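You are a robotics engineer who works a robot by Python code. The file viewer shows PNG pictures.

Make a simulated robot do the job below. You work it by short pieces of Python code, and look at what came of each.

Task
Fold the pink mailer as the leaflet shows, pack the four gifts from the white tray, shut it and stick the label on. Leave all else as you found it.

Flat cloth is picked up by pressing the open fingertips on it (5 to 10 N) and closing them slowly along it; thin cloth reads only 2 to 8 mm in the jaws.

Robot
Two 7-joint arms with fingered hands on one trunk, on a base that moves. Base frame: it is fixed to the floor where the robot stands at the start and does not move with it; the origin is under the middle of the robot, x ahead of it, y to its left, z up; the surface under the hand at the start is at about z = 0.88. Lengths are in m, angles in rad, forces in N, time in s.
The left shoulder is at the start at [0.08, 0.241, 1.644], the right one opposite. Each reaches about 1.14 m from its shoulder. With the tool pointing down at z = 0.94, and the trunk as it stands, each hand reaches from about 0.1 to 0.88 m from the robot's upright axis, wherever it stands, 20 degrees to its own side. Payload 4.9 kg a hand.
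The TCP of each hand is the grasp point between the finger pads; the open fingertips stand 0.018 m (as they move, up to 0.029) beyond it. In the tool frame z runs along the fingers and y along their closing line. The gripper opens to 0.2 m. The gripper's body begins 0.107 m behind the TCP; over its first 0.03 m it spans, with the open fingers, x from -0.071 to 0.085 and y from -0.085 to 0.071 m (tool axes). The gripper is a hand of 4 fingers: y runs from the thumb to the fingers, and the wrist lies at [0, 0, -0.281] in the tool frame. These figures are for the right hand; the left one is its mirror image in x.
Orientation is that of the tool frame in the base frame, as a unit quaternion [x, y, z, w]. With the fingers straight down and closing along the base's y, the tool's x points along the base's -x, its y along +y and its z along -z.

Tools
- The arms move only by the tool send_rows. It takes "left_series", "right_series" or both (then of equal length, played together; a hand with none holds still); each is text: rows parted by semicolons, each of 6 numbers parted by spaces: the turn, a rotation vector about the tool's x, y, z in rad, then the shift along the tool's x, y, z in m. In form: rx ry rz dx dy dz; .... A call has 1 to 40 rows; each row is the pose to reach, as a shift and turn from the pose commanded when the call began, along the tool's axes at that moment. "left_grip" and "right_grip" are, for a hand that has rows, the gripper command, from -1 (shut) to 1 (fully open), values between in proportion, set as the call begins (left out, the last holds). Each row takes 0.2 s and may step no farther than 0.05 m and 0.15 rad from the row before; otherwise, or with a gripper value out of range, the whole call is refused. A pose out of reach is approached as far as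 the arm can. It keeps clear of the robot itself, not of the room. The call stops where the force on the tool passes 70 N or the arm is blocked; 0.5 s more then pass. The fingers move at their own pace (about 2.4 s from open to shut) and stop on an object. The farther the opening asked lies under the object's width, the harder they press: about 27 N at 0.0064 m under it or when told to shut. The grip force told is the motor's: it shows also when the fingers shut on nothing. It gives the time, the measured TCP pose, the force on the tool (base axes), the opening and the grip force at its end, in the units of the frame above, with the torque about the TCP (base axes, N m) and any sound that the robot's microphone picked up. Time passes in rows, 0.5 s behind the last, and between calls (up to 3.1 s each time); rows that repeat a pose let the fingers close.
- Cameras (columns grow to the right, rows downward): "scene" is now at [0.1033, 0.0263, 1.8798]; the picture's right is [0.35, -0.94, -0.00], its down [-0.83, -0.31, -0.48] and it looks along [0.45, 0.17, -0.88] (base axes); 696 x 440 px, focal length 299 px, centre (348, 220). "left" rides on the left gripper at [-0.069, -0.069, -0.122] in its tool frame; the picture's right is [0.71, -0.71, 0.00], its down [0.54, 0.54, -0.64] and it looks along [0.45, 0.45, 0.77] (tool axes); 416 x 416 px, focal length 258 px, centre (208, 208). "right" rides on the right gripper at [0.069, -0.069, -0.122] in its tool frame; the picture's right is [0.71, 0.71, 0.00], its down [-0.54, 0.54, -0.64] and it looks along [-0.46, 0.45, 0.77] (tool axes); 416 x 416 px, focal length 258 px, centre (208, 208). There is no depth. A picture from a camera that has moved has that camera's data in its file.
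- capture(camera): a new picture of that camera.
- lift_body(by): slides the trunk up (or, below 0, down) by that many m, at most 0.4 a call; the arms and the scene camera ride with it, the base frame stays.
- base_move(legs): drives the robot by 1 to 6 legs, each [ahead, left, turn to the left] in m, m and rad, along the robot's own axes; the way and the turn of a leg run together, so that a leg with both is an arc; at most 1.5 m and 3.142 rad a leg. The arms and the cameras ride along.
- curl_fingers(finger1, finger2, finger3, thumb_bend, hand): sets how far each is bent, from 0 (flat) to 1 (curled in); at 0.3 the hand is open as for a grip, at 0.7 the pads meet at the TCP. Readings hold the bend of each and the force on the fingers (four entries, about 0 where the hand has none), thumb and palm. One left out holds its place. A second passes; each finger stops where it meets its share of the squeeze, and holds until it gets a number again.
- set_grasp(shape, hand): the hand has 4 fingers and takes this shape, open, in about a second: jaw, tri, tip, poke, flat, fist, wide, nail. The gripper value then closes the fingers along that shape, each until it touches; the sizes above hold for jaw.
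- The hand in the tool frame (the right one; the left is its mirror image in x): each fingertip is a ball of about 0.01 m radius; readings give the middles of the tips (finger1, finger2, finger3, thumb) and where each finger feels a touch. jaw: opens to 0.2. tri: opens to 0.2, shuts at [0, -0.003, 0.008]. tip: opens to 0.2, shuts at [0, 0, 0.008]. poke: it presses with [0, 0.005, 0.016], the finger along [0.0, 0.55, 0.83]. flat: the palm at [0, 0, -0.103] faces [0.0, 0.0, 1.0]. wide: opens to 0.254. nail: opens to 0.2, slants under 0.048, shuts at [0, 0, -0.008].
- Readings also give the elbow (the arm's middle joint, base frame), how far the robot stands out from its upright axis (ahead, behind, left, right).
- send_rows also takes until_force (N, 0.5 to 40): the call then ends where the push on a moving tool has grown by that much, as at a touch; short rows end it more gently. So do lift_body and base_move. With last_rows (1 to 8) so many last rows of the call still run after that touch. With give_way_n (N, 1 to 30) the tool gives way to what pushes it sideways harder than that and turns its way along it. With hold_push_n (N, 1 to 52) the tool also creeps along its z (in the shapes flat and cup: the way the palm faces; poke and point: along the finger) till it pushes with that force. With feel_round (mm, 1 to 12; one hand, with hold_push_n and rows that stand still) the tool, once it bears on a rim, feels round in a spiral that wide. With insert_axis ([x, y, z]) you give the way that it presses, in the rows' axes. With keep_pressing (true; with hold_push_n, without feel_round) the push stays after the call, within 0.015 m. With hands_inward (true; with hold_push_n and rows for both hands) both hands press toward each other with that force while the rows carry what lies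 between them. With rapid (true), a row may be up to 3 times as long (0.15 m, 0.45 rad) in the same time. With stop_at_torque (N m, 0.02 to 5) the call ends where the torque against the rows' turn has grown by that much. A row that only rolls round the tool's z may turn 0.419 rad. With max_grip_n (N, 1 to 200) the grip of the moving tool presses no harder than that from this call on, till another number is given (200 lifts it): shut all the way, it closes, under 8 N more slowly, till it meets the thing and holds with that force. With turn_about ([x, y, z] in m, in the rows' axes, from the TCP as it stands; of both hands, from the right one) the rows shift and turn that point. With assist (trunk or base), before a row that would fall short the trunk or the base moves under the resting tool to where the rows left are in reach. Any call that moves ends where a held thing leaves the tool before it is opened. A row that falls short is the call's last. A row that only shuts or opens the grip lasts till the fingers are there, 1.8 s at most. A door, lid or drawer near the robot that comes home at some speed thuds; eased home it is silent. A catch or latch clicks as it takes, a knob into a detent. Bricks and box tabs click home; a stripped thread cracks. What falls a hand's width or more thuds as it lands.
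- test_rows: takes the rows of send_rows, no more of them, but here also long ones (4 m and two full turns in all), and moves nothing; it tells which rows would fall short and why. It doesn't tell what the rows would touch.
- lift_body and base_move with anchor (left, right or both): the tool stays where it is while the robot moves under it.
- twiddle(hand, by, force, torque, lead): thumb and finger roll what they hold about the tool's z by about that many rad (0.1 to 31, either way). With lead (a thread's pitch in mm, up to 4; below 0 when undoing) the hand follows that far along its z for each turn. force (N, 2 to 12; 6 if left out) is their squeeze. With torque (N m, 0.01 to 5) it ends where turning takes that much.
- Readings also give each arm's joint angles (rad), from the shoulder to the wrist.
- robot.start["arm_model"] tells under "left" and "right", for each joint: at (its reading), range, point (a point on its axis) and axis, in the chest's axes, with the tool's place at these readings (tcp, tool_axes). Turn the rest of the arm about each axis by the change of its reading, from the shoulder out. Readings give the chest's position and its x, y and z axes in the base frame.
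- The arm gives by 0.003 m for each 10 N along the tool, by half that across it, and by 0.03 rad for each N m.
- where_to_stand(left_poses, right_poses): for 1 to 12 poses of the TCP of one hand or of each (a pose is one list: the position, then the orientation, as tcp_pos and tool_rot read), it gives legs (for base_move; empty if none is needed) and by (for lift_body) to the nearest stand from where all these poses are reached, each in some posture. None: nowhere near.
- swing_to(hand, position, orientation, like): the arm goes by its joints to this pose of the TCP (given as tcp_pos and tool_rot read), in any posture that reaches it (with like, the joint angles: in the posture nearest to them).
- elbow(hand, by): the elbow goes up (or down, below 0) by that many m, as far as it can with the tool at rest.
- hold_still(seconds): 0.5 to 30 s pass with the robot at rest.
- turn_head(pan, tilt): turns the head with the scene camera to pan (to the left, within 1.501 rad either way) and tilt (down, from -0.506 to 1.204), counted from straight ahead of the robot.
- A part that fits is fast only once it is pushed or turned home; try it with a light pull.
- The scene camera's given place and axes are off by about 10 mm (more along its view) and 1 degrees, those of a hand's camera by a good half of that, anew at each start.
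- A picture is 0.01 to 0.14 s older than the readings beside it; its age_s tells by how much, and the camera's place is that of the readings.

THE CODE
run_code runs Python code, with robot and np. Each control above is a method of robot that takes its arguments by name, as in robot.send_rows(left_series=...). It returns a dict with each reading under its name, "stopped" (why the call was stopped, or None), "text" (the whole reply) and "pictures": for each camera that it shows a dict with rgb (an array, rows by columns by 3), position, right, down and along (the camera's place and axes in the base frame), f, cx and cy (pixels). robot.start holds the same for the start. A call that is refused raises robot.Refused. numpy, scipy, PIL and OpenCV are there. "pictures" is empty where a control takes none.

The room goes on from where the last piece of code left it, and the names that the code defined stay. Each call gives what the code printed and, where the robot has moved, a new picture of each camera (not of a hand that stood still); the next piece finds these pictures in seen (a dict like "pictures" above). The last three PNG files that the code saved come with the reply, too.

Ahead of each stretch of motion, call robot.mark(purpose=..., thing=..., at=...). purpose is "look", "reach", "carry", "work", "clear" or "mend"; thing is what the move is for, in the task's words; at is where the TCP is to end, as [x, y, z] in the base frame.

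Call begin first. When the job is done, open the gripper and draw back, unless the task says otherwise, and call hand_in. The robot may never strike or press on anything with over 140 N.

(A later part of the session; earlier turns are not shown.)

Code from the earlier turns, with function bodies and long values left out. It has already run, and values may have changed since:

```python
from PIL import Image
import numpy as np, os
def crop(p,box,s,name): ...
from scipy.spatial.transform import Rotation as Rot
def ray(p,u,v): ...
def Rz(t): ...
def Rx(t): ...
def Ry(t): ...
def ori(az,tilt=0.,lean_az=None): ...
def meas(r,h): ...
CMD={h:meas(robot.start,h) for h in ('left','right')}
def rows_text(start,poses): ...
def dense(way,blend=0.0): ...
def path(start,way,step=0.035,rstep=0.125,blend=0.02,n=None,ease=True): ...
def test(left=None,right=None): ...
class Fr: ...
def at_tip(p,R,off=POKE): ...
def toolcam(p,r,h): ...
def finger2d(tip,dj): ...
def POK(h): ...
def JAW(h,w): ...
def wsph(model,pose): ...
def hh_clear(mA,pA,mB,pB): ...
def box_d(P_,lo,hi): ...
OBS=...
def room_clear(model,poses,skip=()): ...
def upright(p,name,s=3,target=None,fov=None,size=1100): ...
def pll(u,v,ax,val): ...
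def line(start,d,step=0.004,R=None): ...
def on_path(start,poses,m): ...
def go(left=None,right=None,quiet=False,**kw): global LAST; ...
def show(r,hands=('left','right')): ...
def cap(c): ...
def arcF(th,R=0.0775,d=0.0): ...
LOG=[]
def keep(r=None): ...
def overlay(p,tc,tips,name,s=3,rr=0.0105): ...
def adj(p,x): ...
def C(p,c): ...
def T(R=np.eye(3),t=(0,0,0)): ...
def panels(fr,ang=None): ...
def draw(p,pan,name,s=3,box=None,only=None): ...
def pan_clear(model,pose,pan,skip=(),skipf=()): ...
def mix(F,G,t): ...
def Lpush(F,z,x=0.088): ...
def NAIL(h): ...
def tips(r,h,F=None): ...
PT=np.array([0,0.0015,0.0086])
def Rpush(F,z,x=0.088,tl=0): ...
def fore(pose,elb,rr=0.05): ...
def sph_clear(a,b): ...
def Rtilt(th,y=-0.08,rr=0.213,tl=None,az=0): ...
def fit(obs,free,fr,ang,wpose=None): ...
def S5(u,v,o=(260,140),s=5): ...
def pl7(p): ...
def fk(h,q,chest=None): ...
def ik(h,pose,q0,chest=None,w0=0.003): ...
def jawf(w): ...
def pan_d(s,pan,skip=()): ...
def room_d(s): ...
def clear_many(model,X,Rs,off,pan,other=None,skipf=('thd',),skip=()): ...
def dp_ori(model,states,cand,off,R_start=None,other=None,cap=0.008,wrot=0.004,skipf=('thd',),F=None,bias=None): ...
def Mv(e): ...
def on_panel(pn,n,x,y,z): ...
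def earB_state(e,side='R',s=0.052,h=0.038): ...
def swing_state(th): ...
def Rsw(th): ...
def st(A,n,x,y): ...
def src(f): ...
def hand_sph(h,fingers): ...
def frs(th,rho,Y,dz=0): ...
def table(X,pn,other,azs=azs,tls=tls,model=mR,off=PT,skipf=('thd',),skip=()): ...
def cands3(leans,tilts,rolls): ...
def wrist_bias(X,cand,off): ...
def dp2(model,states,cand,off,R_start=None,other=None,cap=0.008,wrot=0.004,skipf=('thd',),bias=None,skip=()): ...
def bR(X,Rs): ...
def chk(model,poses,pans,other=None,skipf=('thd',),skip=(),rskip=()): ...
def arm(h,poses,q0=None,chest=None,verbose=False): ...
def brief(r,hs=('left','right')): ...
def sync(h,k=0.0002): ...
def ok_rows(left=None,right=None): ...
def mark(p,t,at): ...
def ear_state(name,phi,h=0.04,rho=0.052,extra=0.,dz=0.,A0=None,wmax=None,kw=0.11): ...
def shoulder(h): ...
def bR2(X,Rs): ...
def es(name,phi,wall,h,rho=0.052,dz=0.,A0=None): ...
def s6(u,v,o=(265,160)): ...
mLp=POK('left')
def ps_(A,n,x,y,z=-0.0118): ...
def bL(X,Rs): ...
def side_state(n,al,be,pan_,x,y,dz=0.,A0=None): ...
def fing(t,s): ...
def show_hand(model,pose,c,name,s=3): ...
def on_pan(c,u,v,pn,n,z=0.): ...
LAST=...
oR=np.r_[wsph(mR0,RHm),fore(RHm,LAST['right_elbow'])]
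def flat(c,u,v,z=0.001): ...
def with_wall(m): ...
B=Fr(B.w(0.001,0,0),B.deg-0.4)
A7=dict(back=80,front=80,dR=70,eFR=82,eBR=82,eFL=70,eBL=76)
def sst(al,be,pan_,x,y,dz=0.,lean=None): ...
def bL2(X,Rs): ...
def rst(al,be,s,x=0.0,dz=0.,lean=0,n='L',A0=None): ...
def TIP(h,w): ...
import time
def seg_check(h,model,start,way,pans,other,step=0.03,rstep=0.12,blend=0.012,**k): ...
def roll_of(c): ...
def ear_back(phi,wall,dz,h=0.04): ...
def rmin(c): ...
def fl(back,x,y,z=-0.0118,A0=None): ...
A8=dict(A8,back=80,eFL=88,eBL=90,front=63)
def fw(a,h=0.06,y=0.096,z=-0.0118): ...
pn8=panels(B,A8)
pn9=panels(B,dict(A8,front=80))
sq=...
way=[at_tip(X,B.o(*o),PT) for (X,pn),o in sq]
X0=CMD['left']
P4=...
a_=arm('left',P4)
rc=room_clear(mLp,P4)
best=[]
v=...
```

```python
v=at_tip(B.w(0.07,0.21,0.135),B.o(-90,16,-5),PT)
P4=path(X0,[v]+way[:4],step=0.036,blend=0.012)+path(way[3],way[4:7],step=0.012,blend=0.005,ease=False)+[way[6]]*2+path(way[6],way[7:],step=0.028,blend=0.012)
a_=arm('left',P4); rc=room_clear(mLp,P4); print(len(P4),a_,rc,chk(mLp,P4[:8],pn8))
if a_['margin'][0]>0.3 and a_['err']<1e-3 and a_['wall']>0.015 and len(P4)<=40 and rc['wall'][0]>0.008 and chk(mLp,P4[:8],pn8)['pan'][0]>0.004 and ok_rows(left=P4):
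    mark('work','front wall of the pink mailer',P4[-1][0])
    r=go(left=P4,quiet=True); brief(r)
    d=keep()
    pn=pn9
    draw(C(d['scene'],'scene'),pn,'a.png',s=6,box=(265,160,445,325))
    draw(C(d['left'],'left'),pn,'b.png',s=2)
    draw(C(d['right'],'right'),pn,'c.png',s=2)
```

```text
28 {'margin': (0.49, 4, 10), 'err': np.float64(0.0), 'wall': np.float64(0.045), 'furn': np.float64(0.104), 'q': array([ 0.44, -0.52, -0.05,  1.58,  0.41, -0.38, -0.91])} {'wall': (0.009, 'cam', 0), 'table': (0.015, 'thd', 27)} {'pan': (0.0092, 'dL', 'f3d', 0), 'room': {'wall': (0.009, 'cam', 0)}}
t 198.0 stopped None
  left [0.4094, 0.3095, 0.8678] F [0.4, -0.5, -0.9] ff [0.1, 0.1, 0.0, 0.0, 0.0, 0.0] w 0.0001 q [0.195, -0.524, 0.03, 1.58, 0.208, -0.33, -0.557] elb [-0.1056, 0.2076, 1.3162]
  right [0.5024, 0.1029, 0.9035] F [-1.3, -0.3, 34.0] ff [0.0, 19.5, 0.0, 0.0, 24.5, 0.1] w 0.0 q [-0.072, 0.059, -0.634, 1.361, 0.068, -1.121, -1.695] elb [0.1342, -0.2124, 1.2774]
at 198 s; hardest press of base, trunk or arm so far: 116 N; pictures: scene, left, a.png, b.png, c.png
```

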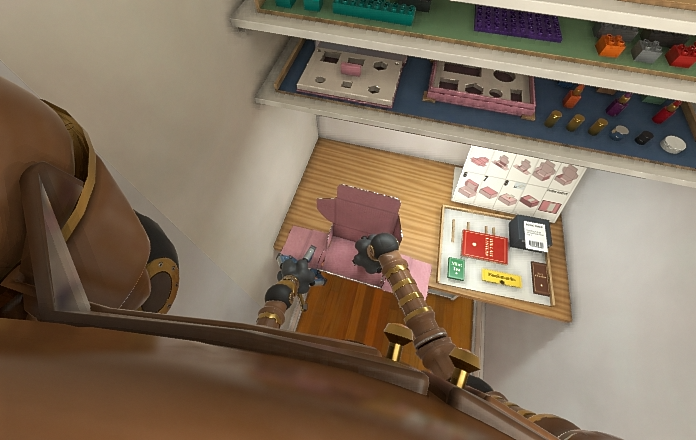

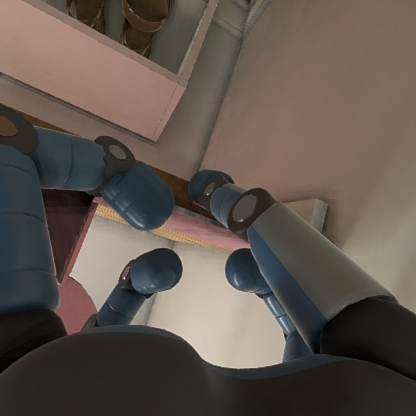

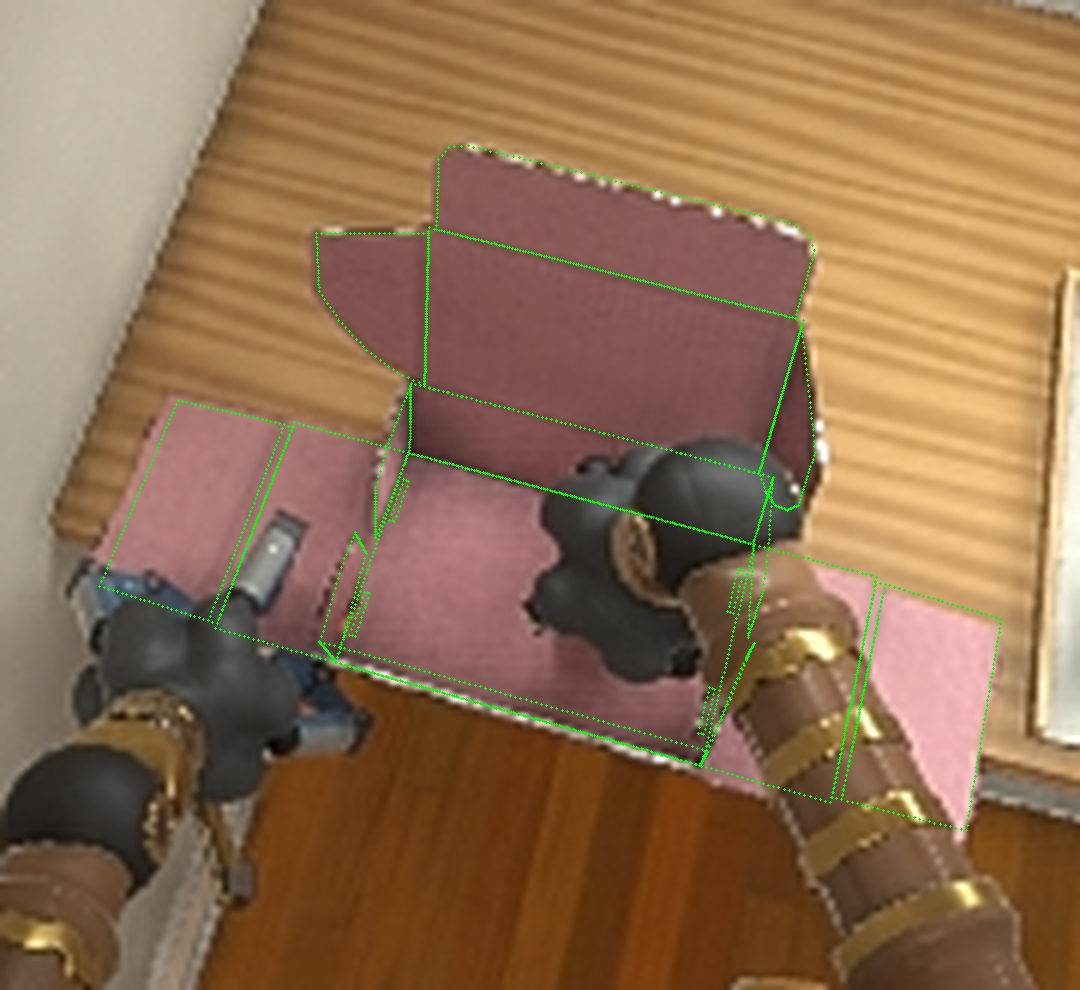

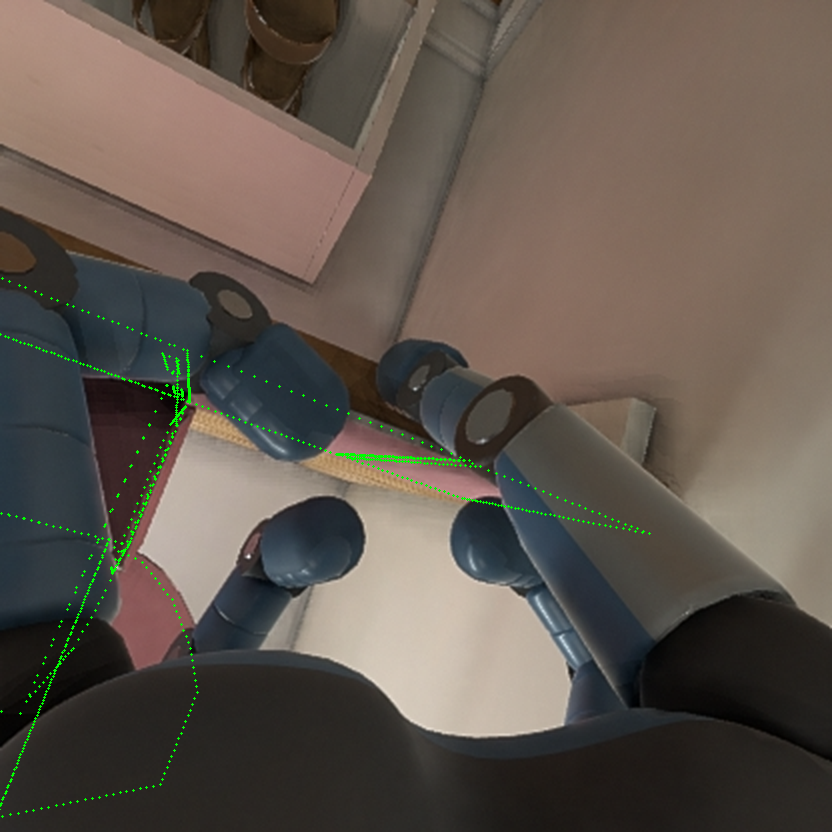

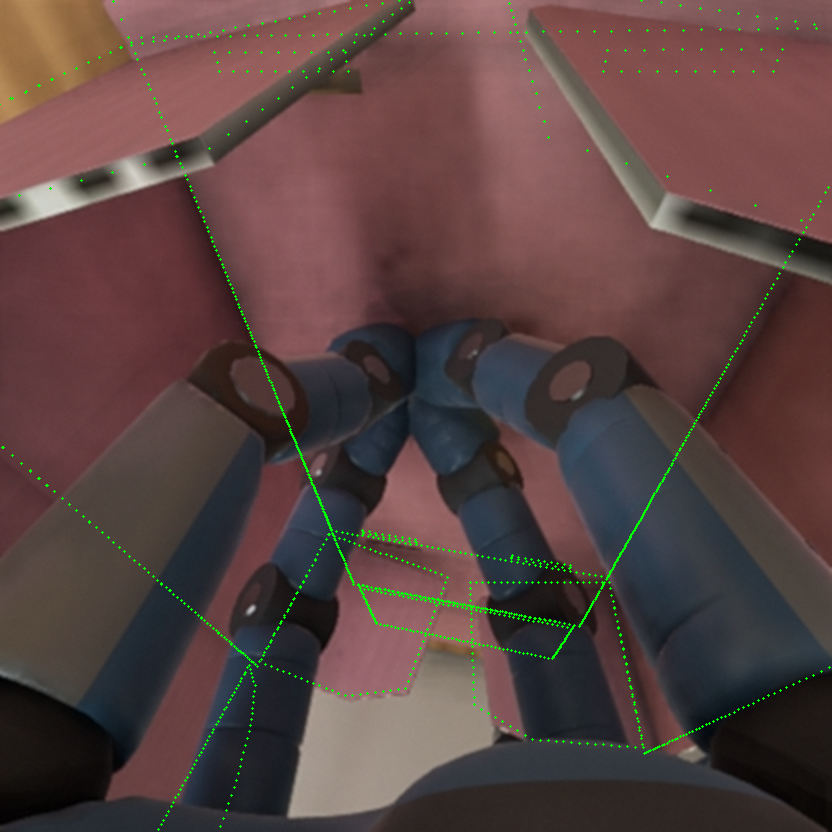

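```python
A7=dict(A7,front=80,back=80,eFL=88,eBL=90,eFR=81)
def short(o,depth=0):
    if isinstance(o,dict): return 'dict'
    if isinstance(o,np.ndarray): return B.b(o).round(3).tolist() if o.shape==(3,) else 'arr%s'%(o.shape,)
    if isinstance(o,(list,tuple)): return [short(x,depth+1) for x in o]
    return o
for n in ('SL','ROLL'):
    print(n)
    for s_ in globals()[n]: print('  ',short(s_))
print(OBS)
print(len(mLp[0]),[(n,mLp[0][i].round(3).tolist()) for i,n in enumerate(mLp[1]) if n.endswith('d')])
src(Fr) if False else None
```

```text
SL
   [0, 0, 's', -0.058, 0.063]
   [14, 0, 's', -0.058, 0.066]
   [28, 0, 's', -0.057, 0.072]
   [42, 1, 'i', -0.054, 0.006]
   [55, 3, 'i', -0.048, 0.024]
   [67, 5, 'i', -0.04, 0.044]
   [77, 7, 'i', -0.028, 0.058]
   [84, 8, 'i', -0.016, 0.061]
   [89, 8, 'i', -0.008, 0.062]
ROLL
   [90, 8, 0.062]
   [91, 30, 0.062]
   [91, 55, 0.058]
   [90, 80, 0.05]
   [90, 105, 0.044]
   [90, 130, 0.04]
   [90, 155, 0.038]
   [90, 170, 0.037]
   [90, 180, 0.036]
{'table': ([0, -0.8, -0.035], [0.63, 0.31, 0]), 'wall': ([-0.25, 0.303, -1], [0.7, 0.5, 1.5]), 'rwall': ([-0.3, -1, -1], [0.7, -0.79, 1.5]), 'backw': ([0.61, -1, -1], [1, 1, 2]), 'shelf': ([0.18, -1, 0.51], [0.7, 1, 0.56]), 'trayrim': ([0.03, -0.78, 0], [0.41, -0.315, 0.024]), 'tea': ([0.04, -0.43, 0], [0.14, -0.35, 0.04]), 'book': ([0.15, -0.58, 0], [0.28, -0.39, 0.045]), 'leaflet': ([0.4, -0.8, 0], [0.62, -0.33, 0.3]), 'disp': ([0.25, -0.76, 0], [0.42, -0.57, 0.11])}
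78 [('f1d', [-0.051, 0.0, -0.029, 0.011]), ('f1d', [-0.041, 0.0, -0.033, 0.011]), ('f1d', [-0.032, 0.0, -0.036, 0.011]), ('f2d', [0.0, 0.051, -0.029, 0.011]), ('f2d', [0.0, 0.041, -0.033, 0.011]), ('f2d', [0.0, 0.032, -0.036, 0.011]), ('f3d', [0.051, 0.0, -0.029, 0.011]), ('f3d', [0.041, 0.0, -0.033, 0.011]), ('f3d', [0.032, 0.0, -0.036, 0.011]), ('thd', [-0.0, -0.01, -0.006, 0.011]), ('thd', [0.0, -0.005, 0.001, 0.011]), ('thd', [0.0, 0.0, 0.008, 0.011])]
at 198 s; hardest press of base, trunk or arm so far: 116 N; pictures: none, as the robot has not moved
```

```python
def sst2(al,be,pan_,x,y,dz=0.,n='L',lean=10):
    A=dict(A7,front=90-lean,back=90-lean); A['eF'+n]=A['eB'+n]=90; A['s'+n]=al; A['i'+n]=be; pn=panels(B,A)
    return on_panel(pn,pan_+n,x,y*(1 if n=='L' else -1),-0.0118+dz),pn
SL2=[(0,0,'s',-0.058,0.063),(14,0,'s',-0.058,0.066),(28,0,'s',-0.057,0.072),(42,1,'i',-0.054,0.006),(55,3,'i',-0.050,0.024),(67,5,'i',-0.045,0.044),(77,7,'i',-0.04,0.056),(84,8,'i',-0.036,0.059),(90,10,'i',-0.034,0.06),(91,30,'i',-0.034,0.06),(91,55,'i',-0.036,0.057)]
sS=[sst2(*s_) for s_ in SL2]
cand=[(az,t,l) for l in range(-70,31,10) for t in (10,18,25,31,37,42) for az in range(-40,111,10)]
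t0=time.time()
res=dp2(mLp,sS,cand,PT,R_start=CMD['left'][1],other=oR,cap=0.008,bias=bL)
for (X,pn),r_ in zip(sS,res): print(B.b(X).round(3),r_)
print(time.time()-t0)
```

```text
[-0.058  0.181 -0.012] ((-10, 42, 0), -0.0018)
[-0.058  0.184  0.005] ((-20, 42, 0), -0.0016)
[-0.057  0.187  0.023] ((-10, 42, -10), -0.0015)
[-0.054  0.194  0.053] ((-10, 42, -10), 0.0013)
[-0.05   0.189  0.085] ((-30, 42, -10), 0.0047)
[-0.045  0.176  0.117] ((-40, 31, -20), 0.0085)
[-0.04   0.154  0.138] ((-40, 25, -30), 0.0078)
[-0.036  0.136  0.145] ((-40, 25, -30), 0.0105)
[-0.034  0.118  0.147] ((-40, 25, -30), 0.0117)
[-0.034  0.094  0.143] ((-40, 25, -30), 0.0163)
[-0.036  0.073  0.127] ((-40, 25, -30), 0.0174)
7.142912864685059
at 198 s; hardest press of base, trunk or arm so far: 116 N; pictures: none, as the robot has not moved
```

```python
RL2=[(90,80,'i',-0.040,0.05),(90,105,'i',-0.042,0.044),(90,130,'i',-0.044,0.04),(90,155,'i',-0.045,0.038),(90,170,'i',-0.045,0.037),(90,180,'i',-0.045,0.036)]
sAll=sS+[sst2(*s_) for s_ in RL2]
cand=[(az,t,l) for l in range(-70,51,10) for t in (10,18,25,31,37,42) for az in range(-40,131,10)]
t0=time.time()
res=dp2(mLp,sAll,cand,PT,R_start=CMD['left'][1],other=oR,cap=0.007,bias=bL,wrot=0.003)
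for (X,pn),r_ in zip(sAll,res): print(B.b(X).round(3),r_,chk(mLp,[at_tip(X,B.o(*r_[0]),PT)],pn,oR))
print(time.time()-t0)
```

```text
[-0.058  0.181 -0.012] ((-10, 42, 0), -0.0018) {'pan': (-0.0018, 'sL', 'thm', 0), 'room': {'table': (0.015, 'thd', 0), 'wall': (0.034, 'f3p', 0)}, 'other': 0.118}
[-0.058  0.184  0.005] ((-20, 42, 0), -0.0016) {'pan': (-0.0016, 'sL', 'thm', 0), 'room': {'table': (0.015, 'thd', 0), 'wall': (0.034, 'f3p', 0)}, 'other': 0.129}
[-0.057  0.187  0.023] ((-10, 42, -10), -0.0015) {'pan': (-0.0015, 'iL', 'f3d', 0), 'room': {'table': (0.023, 'thd', 0), 'wall': (0.021, 'f3p', 0)}, 'other': 0.12}
[-0.054  0.194  0.053] ((-10, 42, -10), 0.0013) {'pan': (0.0013, 'iL', 'thm', 0), 'room': {'wall': (0.013, 'f3p', 0)}, 'other': 0.119}
[-0.05   0.189  0.085] ((-30, 42, -10), 0.0047) {'pan': (0.0047, 'iL', 'thm', 0), 'room': {'wall': (0.028, 'f3p', 0)}, 'other': 0.129}
[-0.045  0.176  0.117] ((-30, 42, -10), 0.0066) {'pan': (0.0066, 'iL', 'thm', 0), 'room': {}, 'other': 0.111}
[-0.04   0.154  0.138] ((-30, 37, -10), 0.0075) {'pan': (0.0075, 'iL', 'f1d', 0), 'room': {}, 'other': 0.089}
[-0.036  0.136  0.145] ((-30, 31, -10), 0.0084) {'pan': (0.0084, 'iL', 'f1d', 0), 'room': {}, 'other': 0.071}
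[-0.034  0.118  0.147] ((-30, 31, -10), 0.0095) {'pan': (0.0095, 'iL', 'f1d', 0), 'room': {}, 'other': 0.056}
[-0.034  0.094  0.143] ((-30, 31, -10), 0.0126) {'pan': (0.0126, 'iL', 'thm', 0), 'room': {}, 'other': 0.037}
[-0.036  0.073  0.127] ((-30, 31, -10), 0.013) {'pan': (0.013, 'iL', 'thm', 0), 'room': {}, 'other': 0.021}
[-0.04   0.066  0.105] ((-30, 31, -10), 0.0109) {'pan': (0.0109, 'iL', 'thm', 0), 'room': {}, 'other': 0.021}
[-0.042  0.067  0.084] ((-30, 25, -20), 0.0083) {'pan': (0.0083, 'iL', 'thm', 0), 'room': {}, 'other': 0.02}
[-0.044  0.074  0.066] ((-20, 18, 0), 0.007) {'pan': (0.0072, 'iL', 'thm', 0), 'room': {}, 'other': 0.015}
[-0.045  0.085  0.052] ((-20, 10, 20), 0.0029) {'pan': (0.0029, 'iL', 'thm', 0), 'room': {}, 'other': 0.013}
[-0.045  0.093  0.046] ((-10, 10, 20), 0.0004) {'pan': (0.0004, 'iL', 'thm', 0), 'room': {'table': (0.04, 'thd', 0)}, 'other': 0.009}
[-0.045  0.1    0.044] ((-10, 10, 50), -0.0013) {'pan': (-0.0013, 'iL', 'thm', 0), 'room': {'table': (0.038, 'thd', 0)}, 'other': 0.009}
15.313717126846313
at 198 s; hardest press of base, trunk or arm so far: 116 N; pictures: none, as the robot has not moved
```

```python
def dp3(model,states,cand,off,R_start=None,other=None,cap=0.008,wrot=0.004,skipf=('thd',),bias=None,skip=(),allow=None):
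    Rs=np.array([B.o(*c) for c in cand]); Q=Rot.from_matrix(Rs).as_quat(); ca=np.array(cand)
    ang=2*np.arccos(np.clip(np.abs(Q@Q.T),0,1)); trans=wrot*(ang+3*ang**2)
    cl=[clear_many(model,X,Rs,off,pn,other,skipf,skip) for X,pn in states]
    cost=[np.maximum(cap-c,0)+4*np.maximum(-c,0)+(0 if bias is None else bias(X,Rs))+(0 if allow is None else 1.0*(~allow(k,ca))) for k,(c,(X,pn)) in enumerate(zip(cl,states))]
    acc=cost[0]+(0 if R_start is None else wrot*(Rot.from_matrix(Rs).inv()*Rot.from_matrix(R_start)).magnitude()); bp=[]
    for c in cost[1:]:
        m=acc[:,None]+trans; bp.append(m.argmin(0)); acc=m.min(0)+c
    i=int(acc.argmin()); idx=[i]
    for b_ in bp[::-1]: i=int(b_[i]); idx.append(i)
    idx=idx[::-1]
    return [(cand[i],round(float(cl[k][i]),4)) for k,i in enumerate(idx)]
N=len(sAll)
res=dp3(mLp,sAll,cand,PT,R_start=CMD['left'][1],other=oR,cap=0.007,bias=bL,wrot=0.002,allow=lambda k,c:(c[:,0]>=70) if k>=N-5 else np.ones(len(c),bool))
for (X,pn),r_ in zip(sAll,res): print(B.b(X).round(3),r_,chk(mLp,[at_tip(X,B.o(*r_[0]),PT)],pn,oR))
```

```text
[-0.058  0.181 -0.012] ((130, 25, -20), 0.0008) {'pan': (0.0008, 'sL', 'thm', 0), 'room': {'table': (0.013, 'thd', 0), 'wall': (0.039, 'wrist', 0)}, 'other': 0.141}
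[-0.058  0.184  0.005] ((130, 25, -20), 0.0022) {'pan': (0.0022, 'sL', 'thm', 0), 'room': {'table': (0.013, 'thd', 0), 'wall': (0.035, 'wrist', 0)}, 'other': 0.143}
[-0.057  0.187  0.023] ((130, 25, 0), 0.0024) {'pan': (0.0024, 'sL', 'thm', 0), 'room': {'table': (0.023, 'thd', 0)}, 'other': 0.126}
[-0.054  0.194  0.053] ((130, 31, 30), 0.0024) {'pan': (0.0024, 'iL', 'thm', 0), 'room': {}, 'other': 0.101}
[-0.05   0.189  0.085] ((120, 37, 40), 0.0023) {'pan': (0.0023, 'iL', 'thm', 0), 'room': {}, 'other': 0.081}
[-0.045  0.176  0.117] ((120, 42, 50), 0.0021) {'pan': (0.0021, 'iL', 'thm', 0), 'room': {}, 'other': 0.056}
[-0.04   0.154  0.138] ((120, 42, 50), 0.0006) {'pan': (0.0006, 'iL', 'thm', 0), 'room': {}, 'other': 0.045}
[-0.036  0.136  0.145] ((130, 31, -40), 0.0011) {'pan': (0.0011, 'iL', 'thm', 0), 'room': {'wall': (0.031, 'wrist', 0)}, 'other': 0.104}
[-0.034  0.118  0.147] ((130, 37, -40), 0.0057) {'pan': (0.0057, 'iL', 'thm', 0), 'room': {'wall': (0.032, 'wrist', 0)}, 'other': 0.089}
[-0.034  0.094  0.143] ((120, 31, -50), 0.0114) {'pan': (0.0114, 'iL', 'thm', 0), 'room': {}, 'other': 0.072}
[-0.036  0.073  0.127] ((120, 31, -50), 0.0189) {'pan': (0.0189, 'iL', 'thm', 0), 'room': {}, 'other': 0.049}
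[-0.04   0.066  0.105] ((110, 25, -50), 0.0192) {'pan': (0.0192, 'iL', 'f2m', 0), 'room': {}, 'other': 0.038}
[-0.042  0.067  0.084] ((100, 18, -50), 0.0119) {'pan': (0.0119, 'rL', 'f2m', 0), 'room': {}, 'other': 0.029}
[-0.044  0.074  0.066] ((90, 10, -50), 0.0077) {'pan': (0.0077, 'sL', 'f2d', 0), 'room': {}, 'other': 0.023}
[-0.045  0.085  0.052] ((90, 10, -50), 0.0004) {'pan': (0.0004, 'sL', 'f2d', 0), 'room': {}, 'other': 0.022}
[-0.045  0.093  0.046] ((90, 42, -20), -0.0001) {'pan': (-0.0001, 'front', 'f3d', 0), 'room': {'table': (0.04, 'thd', 0)}, 'other': 0.06}
[-0.045  0.1    0.044] ((90, 42, -20), 0.0003) {'pan': (0.0003, 'front', 'f3d', 0), 'room': {'table': (0.038, 'thd', 0)}, 'other': 0.064}
at 198 s; hardest press of base, trunk or arm so far: 116 N; pictures: none, as the robot has not moved
```

```python
SL3=SL2[:9]+[(91,25,'i',-0.034,0.06),(91,42,'i',-0.035,0.059)]
sS=[sst2(*s_) for s_ in SL3]
oris=[(-14,42,4),(-16,42,0),(-14,42,-6),(-16,42,-8),(-26,42,-10),(-30,40,-12),(-30,36,-12),(-30,31,-12),(-28,31,-12),(-20,30,-14),(-8,29,-16)]
way=[at_tip(X,B.o(*o),PT) for (X,pn),o in zip(sS,oris)]
X0=CMD['left']
for w_,(X,pn) in zip(way,sS): print(chk(mLp,[w_],pn,oR))
P5=path(X0,way,step=0.017,blend=0.01)
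a_=arm('left',P5); rc=room_clear(mLp,P5); print(len(P5),a_,rc)
if a_['margin'][0]>0.3 and a_['err']<1e-3 and a_['wall']>0.015 and len(P5)<=40 and rc['wall'][0]>0.008 and ok_rows(left=P5):
    mark('work','left side wall of the pink mailer',P5[-1][0])
    r=go(left=P5,quiet=True); brief(r)
    d=keep()
    pn=sS[-1][1]
    draw(C(d['scene'],'scene'),pn,'a.png',s=6,box=(265,160,445,325))
    draw(C(d['left'],'left'),pn,'b.png',s=2)
    draw(C(d['right'],'right'),pn,'c.png',s=2)
```

```text
{'pan': (-0.0021, 'sL', 'thm', 0), 'room': {'table': (0.015, 'thd', 0), 'wall': (0.038, 'f3p', 0)}, 'other': 0.12}
{'pan': (-0.0041, 'iL', 'f3m', 0), 'room': {'table': (0.015, 'thd', 0), 'wall': (0.032, 'f3p', 0)}, 'other': 0.123}
{'pan': (-0.0049, 'iL', 'f3d', 0), 'room': {'table': (0.023, 'thd', 0), 'wall': (0.024, 'f3p', 0)}, 'other': 0.122}
{'pan': (0.0005, 'iL', 'f3d', 0), 'room': {'wall': (0.017, 'f3p', 0)}, 'other': 0.125}
{'pan': (0.0041, 'iL', 'thm', 0), 'room': {'wall': (0.025, 'f3p', 0)}, 'other': 0.124}
{'pan': (0.0067, 'iL', 'thm', 0), 'room': {}, 'other': 0.112}
{'pan': (0.0073, 'iL', 'f1d', 0), 'room': {}, 'other': 0.09}
{'pan': (0.0084, 'iL', 'f1d', 0), 'room': {}, 'other': 0.072}
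{'pan': (0.01, 'iL', 'thm', 0), 'room': {}, 'other': 0.056}
{'pan': (0.0103, 'iL', 'thm', 0), 'room': {}, 'other': 0.035}
{'pan': (0.0097, 'iL', 'thm', 0), 'room': {}, 'other': 0.015}
17 {'margin': (0.47, 4, 12), 'err': np.float64(0.0), 'wall': np.float64(0.03), 'furn': np.float64(0.245), 'q': array([ 0.05, -0.5 , -0.02,  2.07,  0.12, -1.08, -0.13])} {'table': (0.015, 'thd', 0), 'wall': (0.018, 'f3p', 4)}
t 201.9 stopped None
  left [0.4418, 0.2156, 1.023] F [-0.3, 1.8, 1.1] ff [0.1, 0.0, 0.1, 0.0, 2.0, 0.0] w 0.0001 q [0.035, -0.517, -0.014, 2.075, 0.12, -1.065, -0.127] elb [-0.1031, 0.2344, 1.3139]
  right [0.5043, 0.1036, 0.9037] F [3.1, 2.3, 33.2] ff [0.0, 17.3, 0.1, 0.0, 26.3, 0.1] w 0.0 q [-0.073, 0.061, -0.634, 1.36, 0.066, -1.114, -1.693] elb [0.1399, -0.2124, 1.2799]
at 202 s; hardest press of base, trunk or arm so far: 116 N; pictures: scene, left, a.png, b.png, c.png
```

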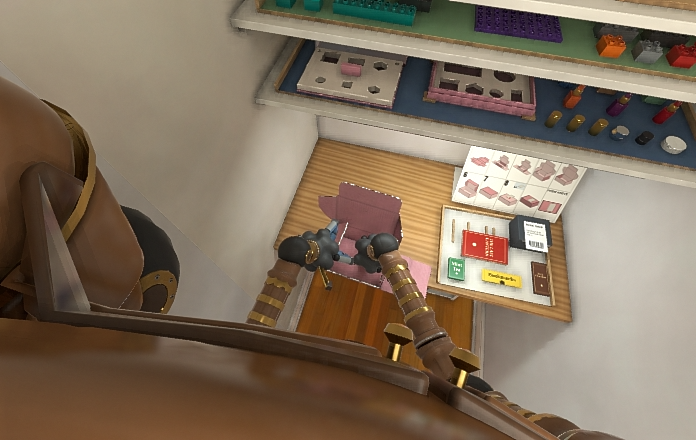

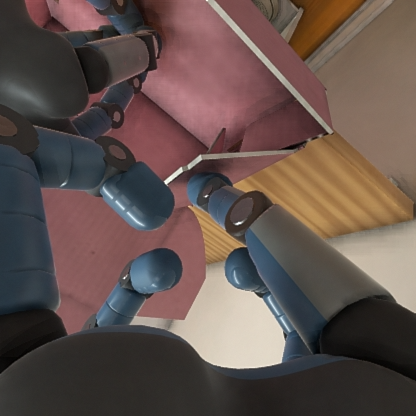

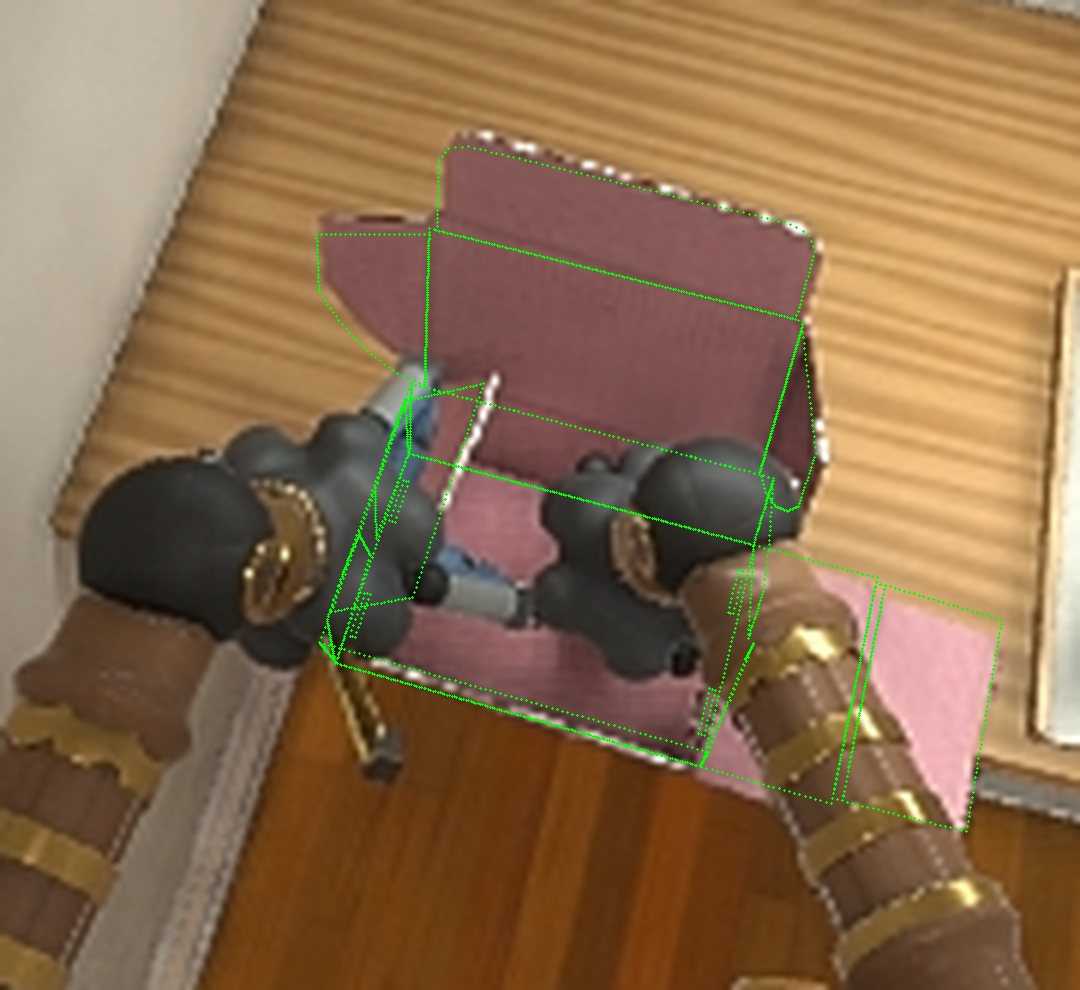

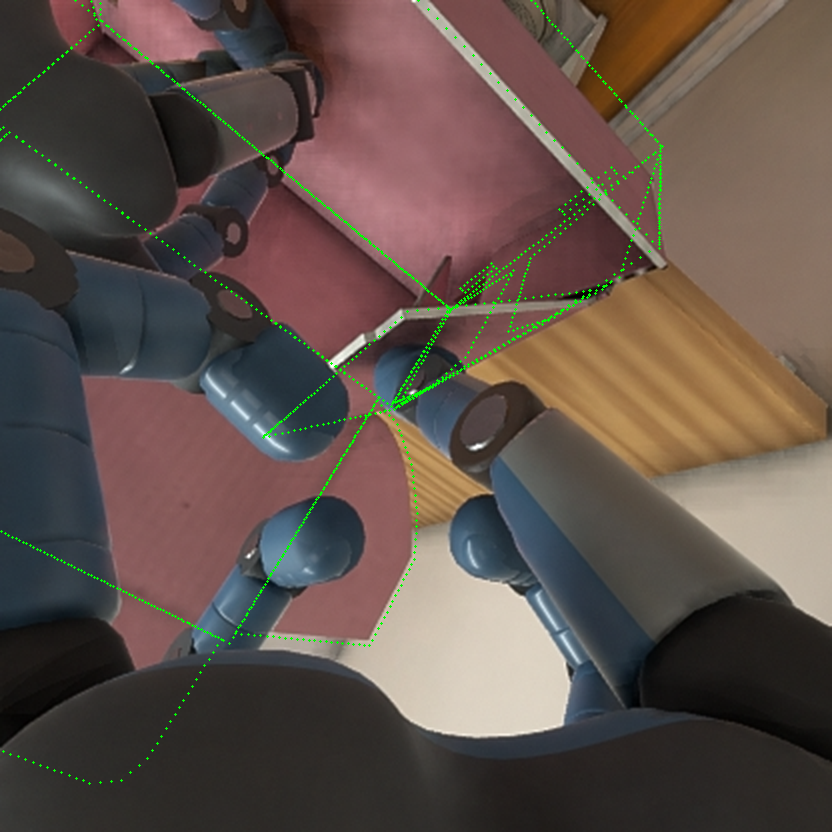

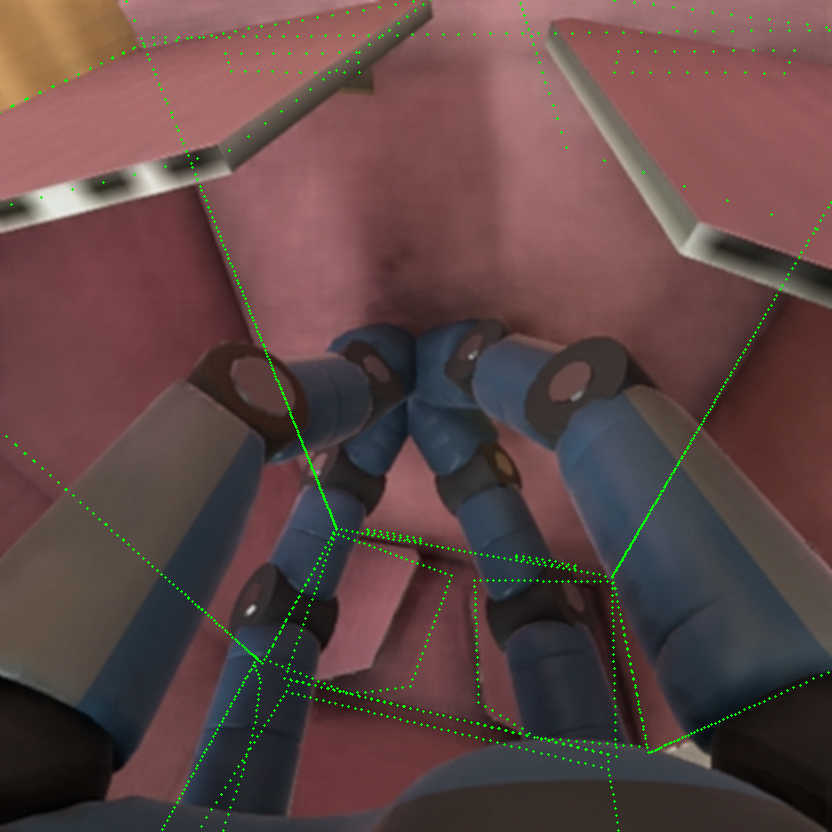

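```python
d=LOG[-1]; pl=C(d['left'],'left'); pr=C(d['right'],'right'); pS=C(d['scene'],'scene')
crop(pl,(140,60,350,230),5,'a.png')
im=pr['rgb'][250:400,120:340].astype(float); im=np.clip((im/255)**0.6*255*1.1,0,255).astype(np.uint8)
Image.fromarray(im).resize((220*5,150*5),Image.LANCZOS).save('b.png')
crop(pS,(305,175,410,295),9,'c.png')
print(LAST['text'])
```

```text
time: 201.9
left_tcp_pos: [0.4418, 0.2156, 1.023]
left_tool_rot: [0.707, 0.66, 0.146, 0.206]
left_force: [-0.3, 1.8, 1.1]
left_moment: [0.01, 0.01, -0.01]
left_grip_width: 0.0001
left_grip_force: 0.1
left_shape: poke
left_bend: [0.75, 0.75, 0.75, 0.81]
left_finger forces: [0.1, 0.0, 0.1, 0.0, 2.0, 0.0]
left_fingertips: [[-0.0336, -0.0005, -0.0381], [-0.0003, 0.034, -0.0387], [0.034, 0.0002, -0.0374], [-0.0005, 0.0011, 0.0066]]
left_touch: [-, -, -, [-0.006, -0.0002, 0.019]]
left_joint angles: [0.035, -0.517, -0.014, 2.075, 0.12, -1.065, -0.127]
left_elbow: [-0.1031, 0.2344, 1.3139]
right_tcp_pos: [0.5043, 0.1036, 0.9037]
right_tool_rot: [-0.391, 0.908, 0.055, 0.137]
right_force: [3.1, 2.3, 33.2]
right_moment: [-0.03, -0.15, -0.05]
right_grip_width: 0.0
right_grip_force: 22.0
right_shape: fingers
right_bend: [0.7, 0.69, 0.68, 0.7]
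right_finger forces: [0.0, 17.3, 0.1, 0.0, 26.3, 0.1]
right_fingertips: [[0.01, 0.0012, 0.0083], [-0.0008, 0.0114, 0.0083], [-0.0134, 0.0004, 0.0108], [0.0002, -0.0097, 0.0087]]
right_touch: [-, [0.0025, 0.0079, 0.0138], -, [0.0051, -0.0084, 0.0159]]
right_joint angles: [-0.073, 0.061, -0.634, 1.36, 0.066, -1.114, -1.693]
right_elbow: [0.1399, -0.2124, 1.2799]
left joints allow a turn about the tool's z of: [4.538, -0.349]
trunk travel left (down, up): [-0.741, 0.099]
robot x, y, heading: [0.0013, 0.0, -0.001]
stands out: [0.551, 0.3, 0.329, 0.323]
chest position: [0.0014, 0.0015, 1.7228]
chest axes: [[1.0, 0.0, 0.0], [0.0, 1.0, -0.0007], [0.0, 0.0007, 1.0]]
head pan, tilt: [0.354, 1.073]
hardest press of base, trunk or arm so far: 116 N
stops so far: 1
at 202 s; hardest press of base, trunk or arm so far: 116 N; pictures: a.png, b.png, c.png
```

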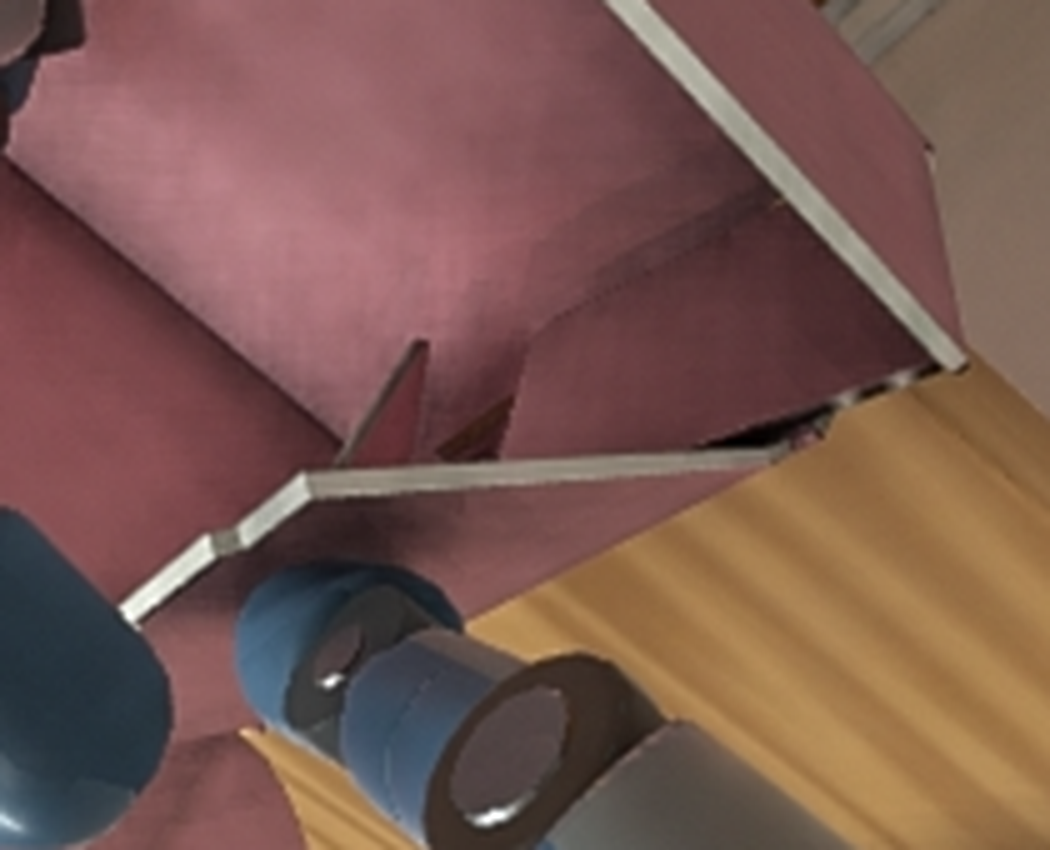

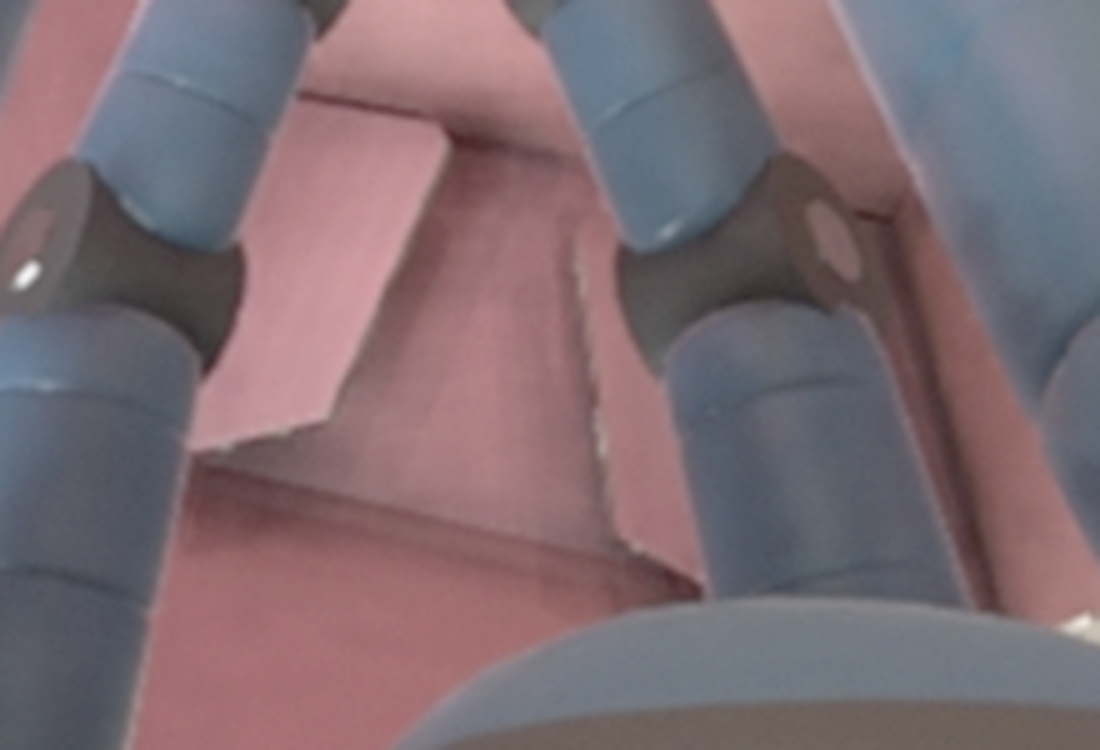

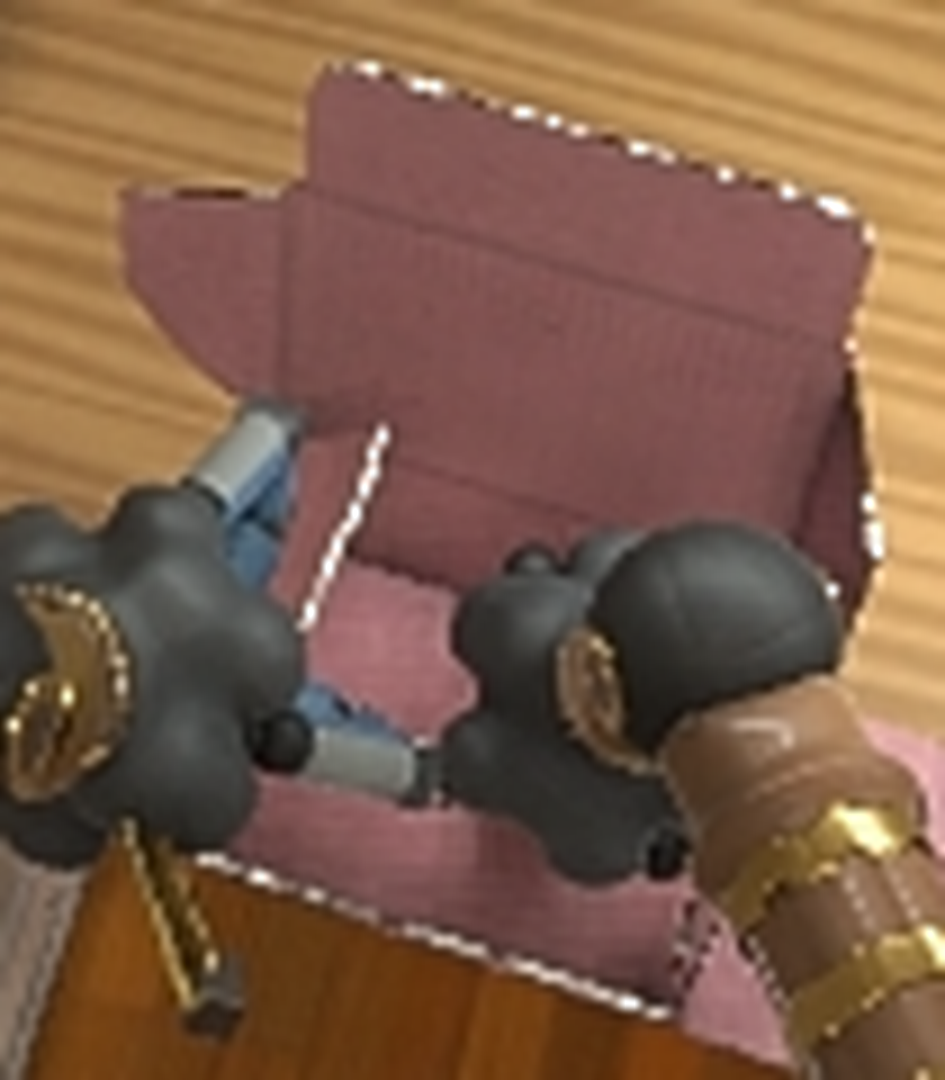

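```python
obs=[(pl,201.6,157.4,'iL',(-0.0695,0.075)),(pl,297,151,'iL',(-0.072,0)),(pl,331,132.4,'front',(-0.077,0.1165)),(pl,326,90,'base',(-0.0755,0.1165)),
(pl,224.4,128.2,'eBL',(0.003,0.071)),(pl,246,127.6,'eFL',(-0.003,0.071)),(pl,189,206,'back',(0.077,0.1165)),
(pr,208,275,'eBL',(0.003,0.071)),(pr,185.6,333,'eBL',(0.060,0.071)),(pr,244,357,'eFL',(-0.06,0.071)),(pr,299,293,'base',(-0.0755,0.1165)),
(pS,347.8,222.6,'iL',(0.0695,0.075)),(pS,318.6,196.1,'dL',(0.12,0.068)),(pS,399.7,213.3,'lid',(0.149,-0.1075))]
F_,A_=fit(obs,['front','back','eFL','eBL','sL','iL'],B,dict(A7,sL=93,iL=35,eBL=115,eFL=100))
pn=panels(F_,A_)
draw(pl,pn,'a.png',s=5,box=(140,60,350,230)); draw(pr,pn,'b.png',s=5,box=(120,250,340,400)); draw(pS,pn,'c.png',s=6,box=(265,160,445,325))
print(tips(LAST,'left',F_))
```

```text
shift [ 0.0052  0.0037 -1.9869] {'front': np.float64(73.5), 'back': np.float64(78.8), 'eFL': np.float64(106.1), 'eBL': np.float64(116.4), 'sL': np.float64(92.7), 'iL': np.float64(43.8)} res [-0.4  0.1 -1.1  1.1  1.9 -0.8 -0.5 -2.1  1.8 -1.6  1.5 -1.2  1.8 -0.2
  0.9 -0.7 -1.  -0.9 -1.  -0.8 -1.9 -2.4 -0.5  0.5  0.8 -0.5 -0.3 -1.2]
[[-0.07147094  0.0486761   0.17689777]
 [-0.03762738  0.0791314   0.1919506 ]
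 [-0.06229109  0.11549203  0.17219645]
 [-0.04481918  0.07614597  0.13650779]]
at 202 s; hardest press of base, trunk or arm so far: 116 N; pictures: a.png, b.png, c.png
```

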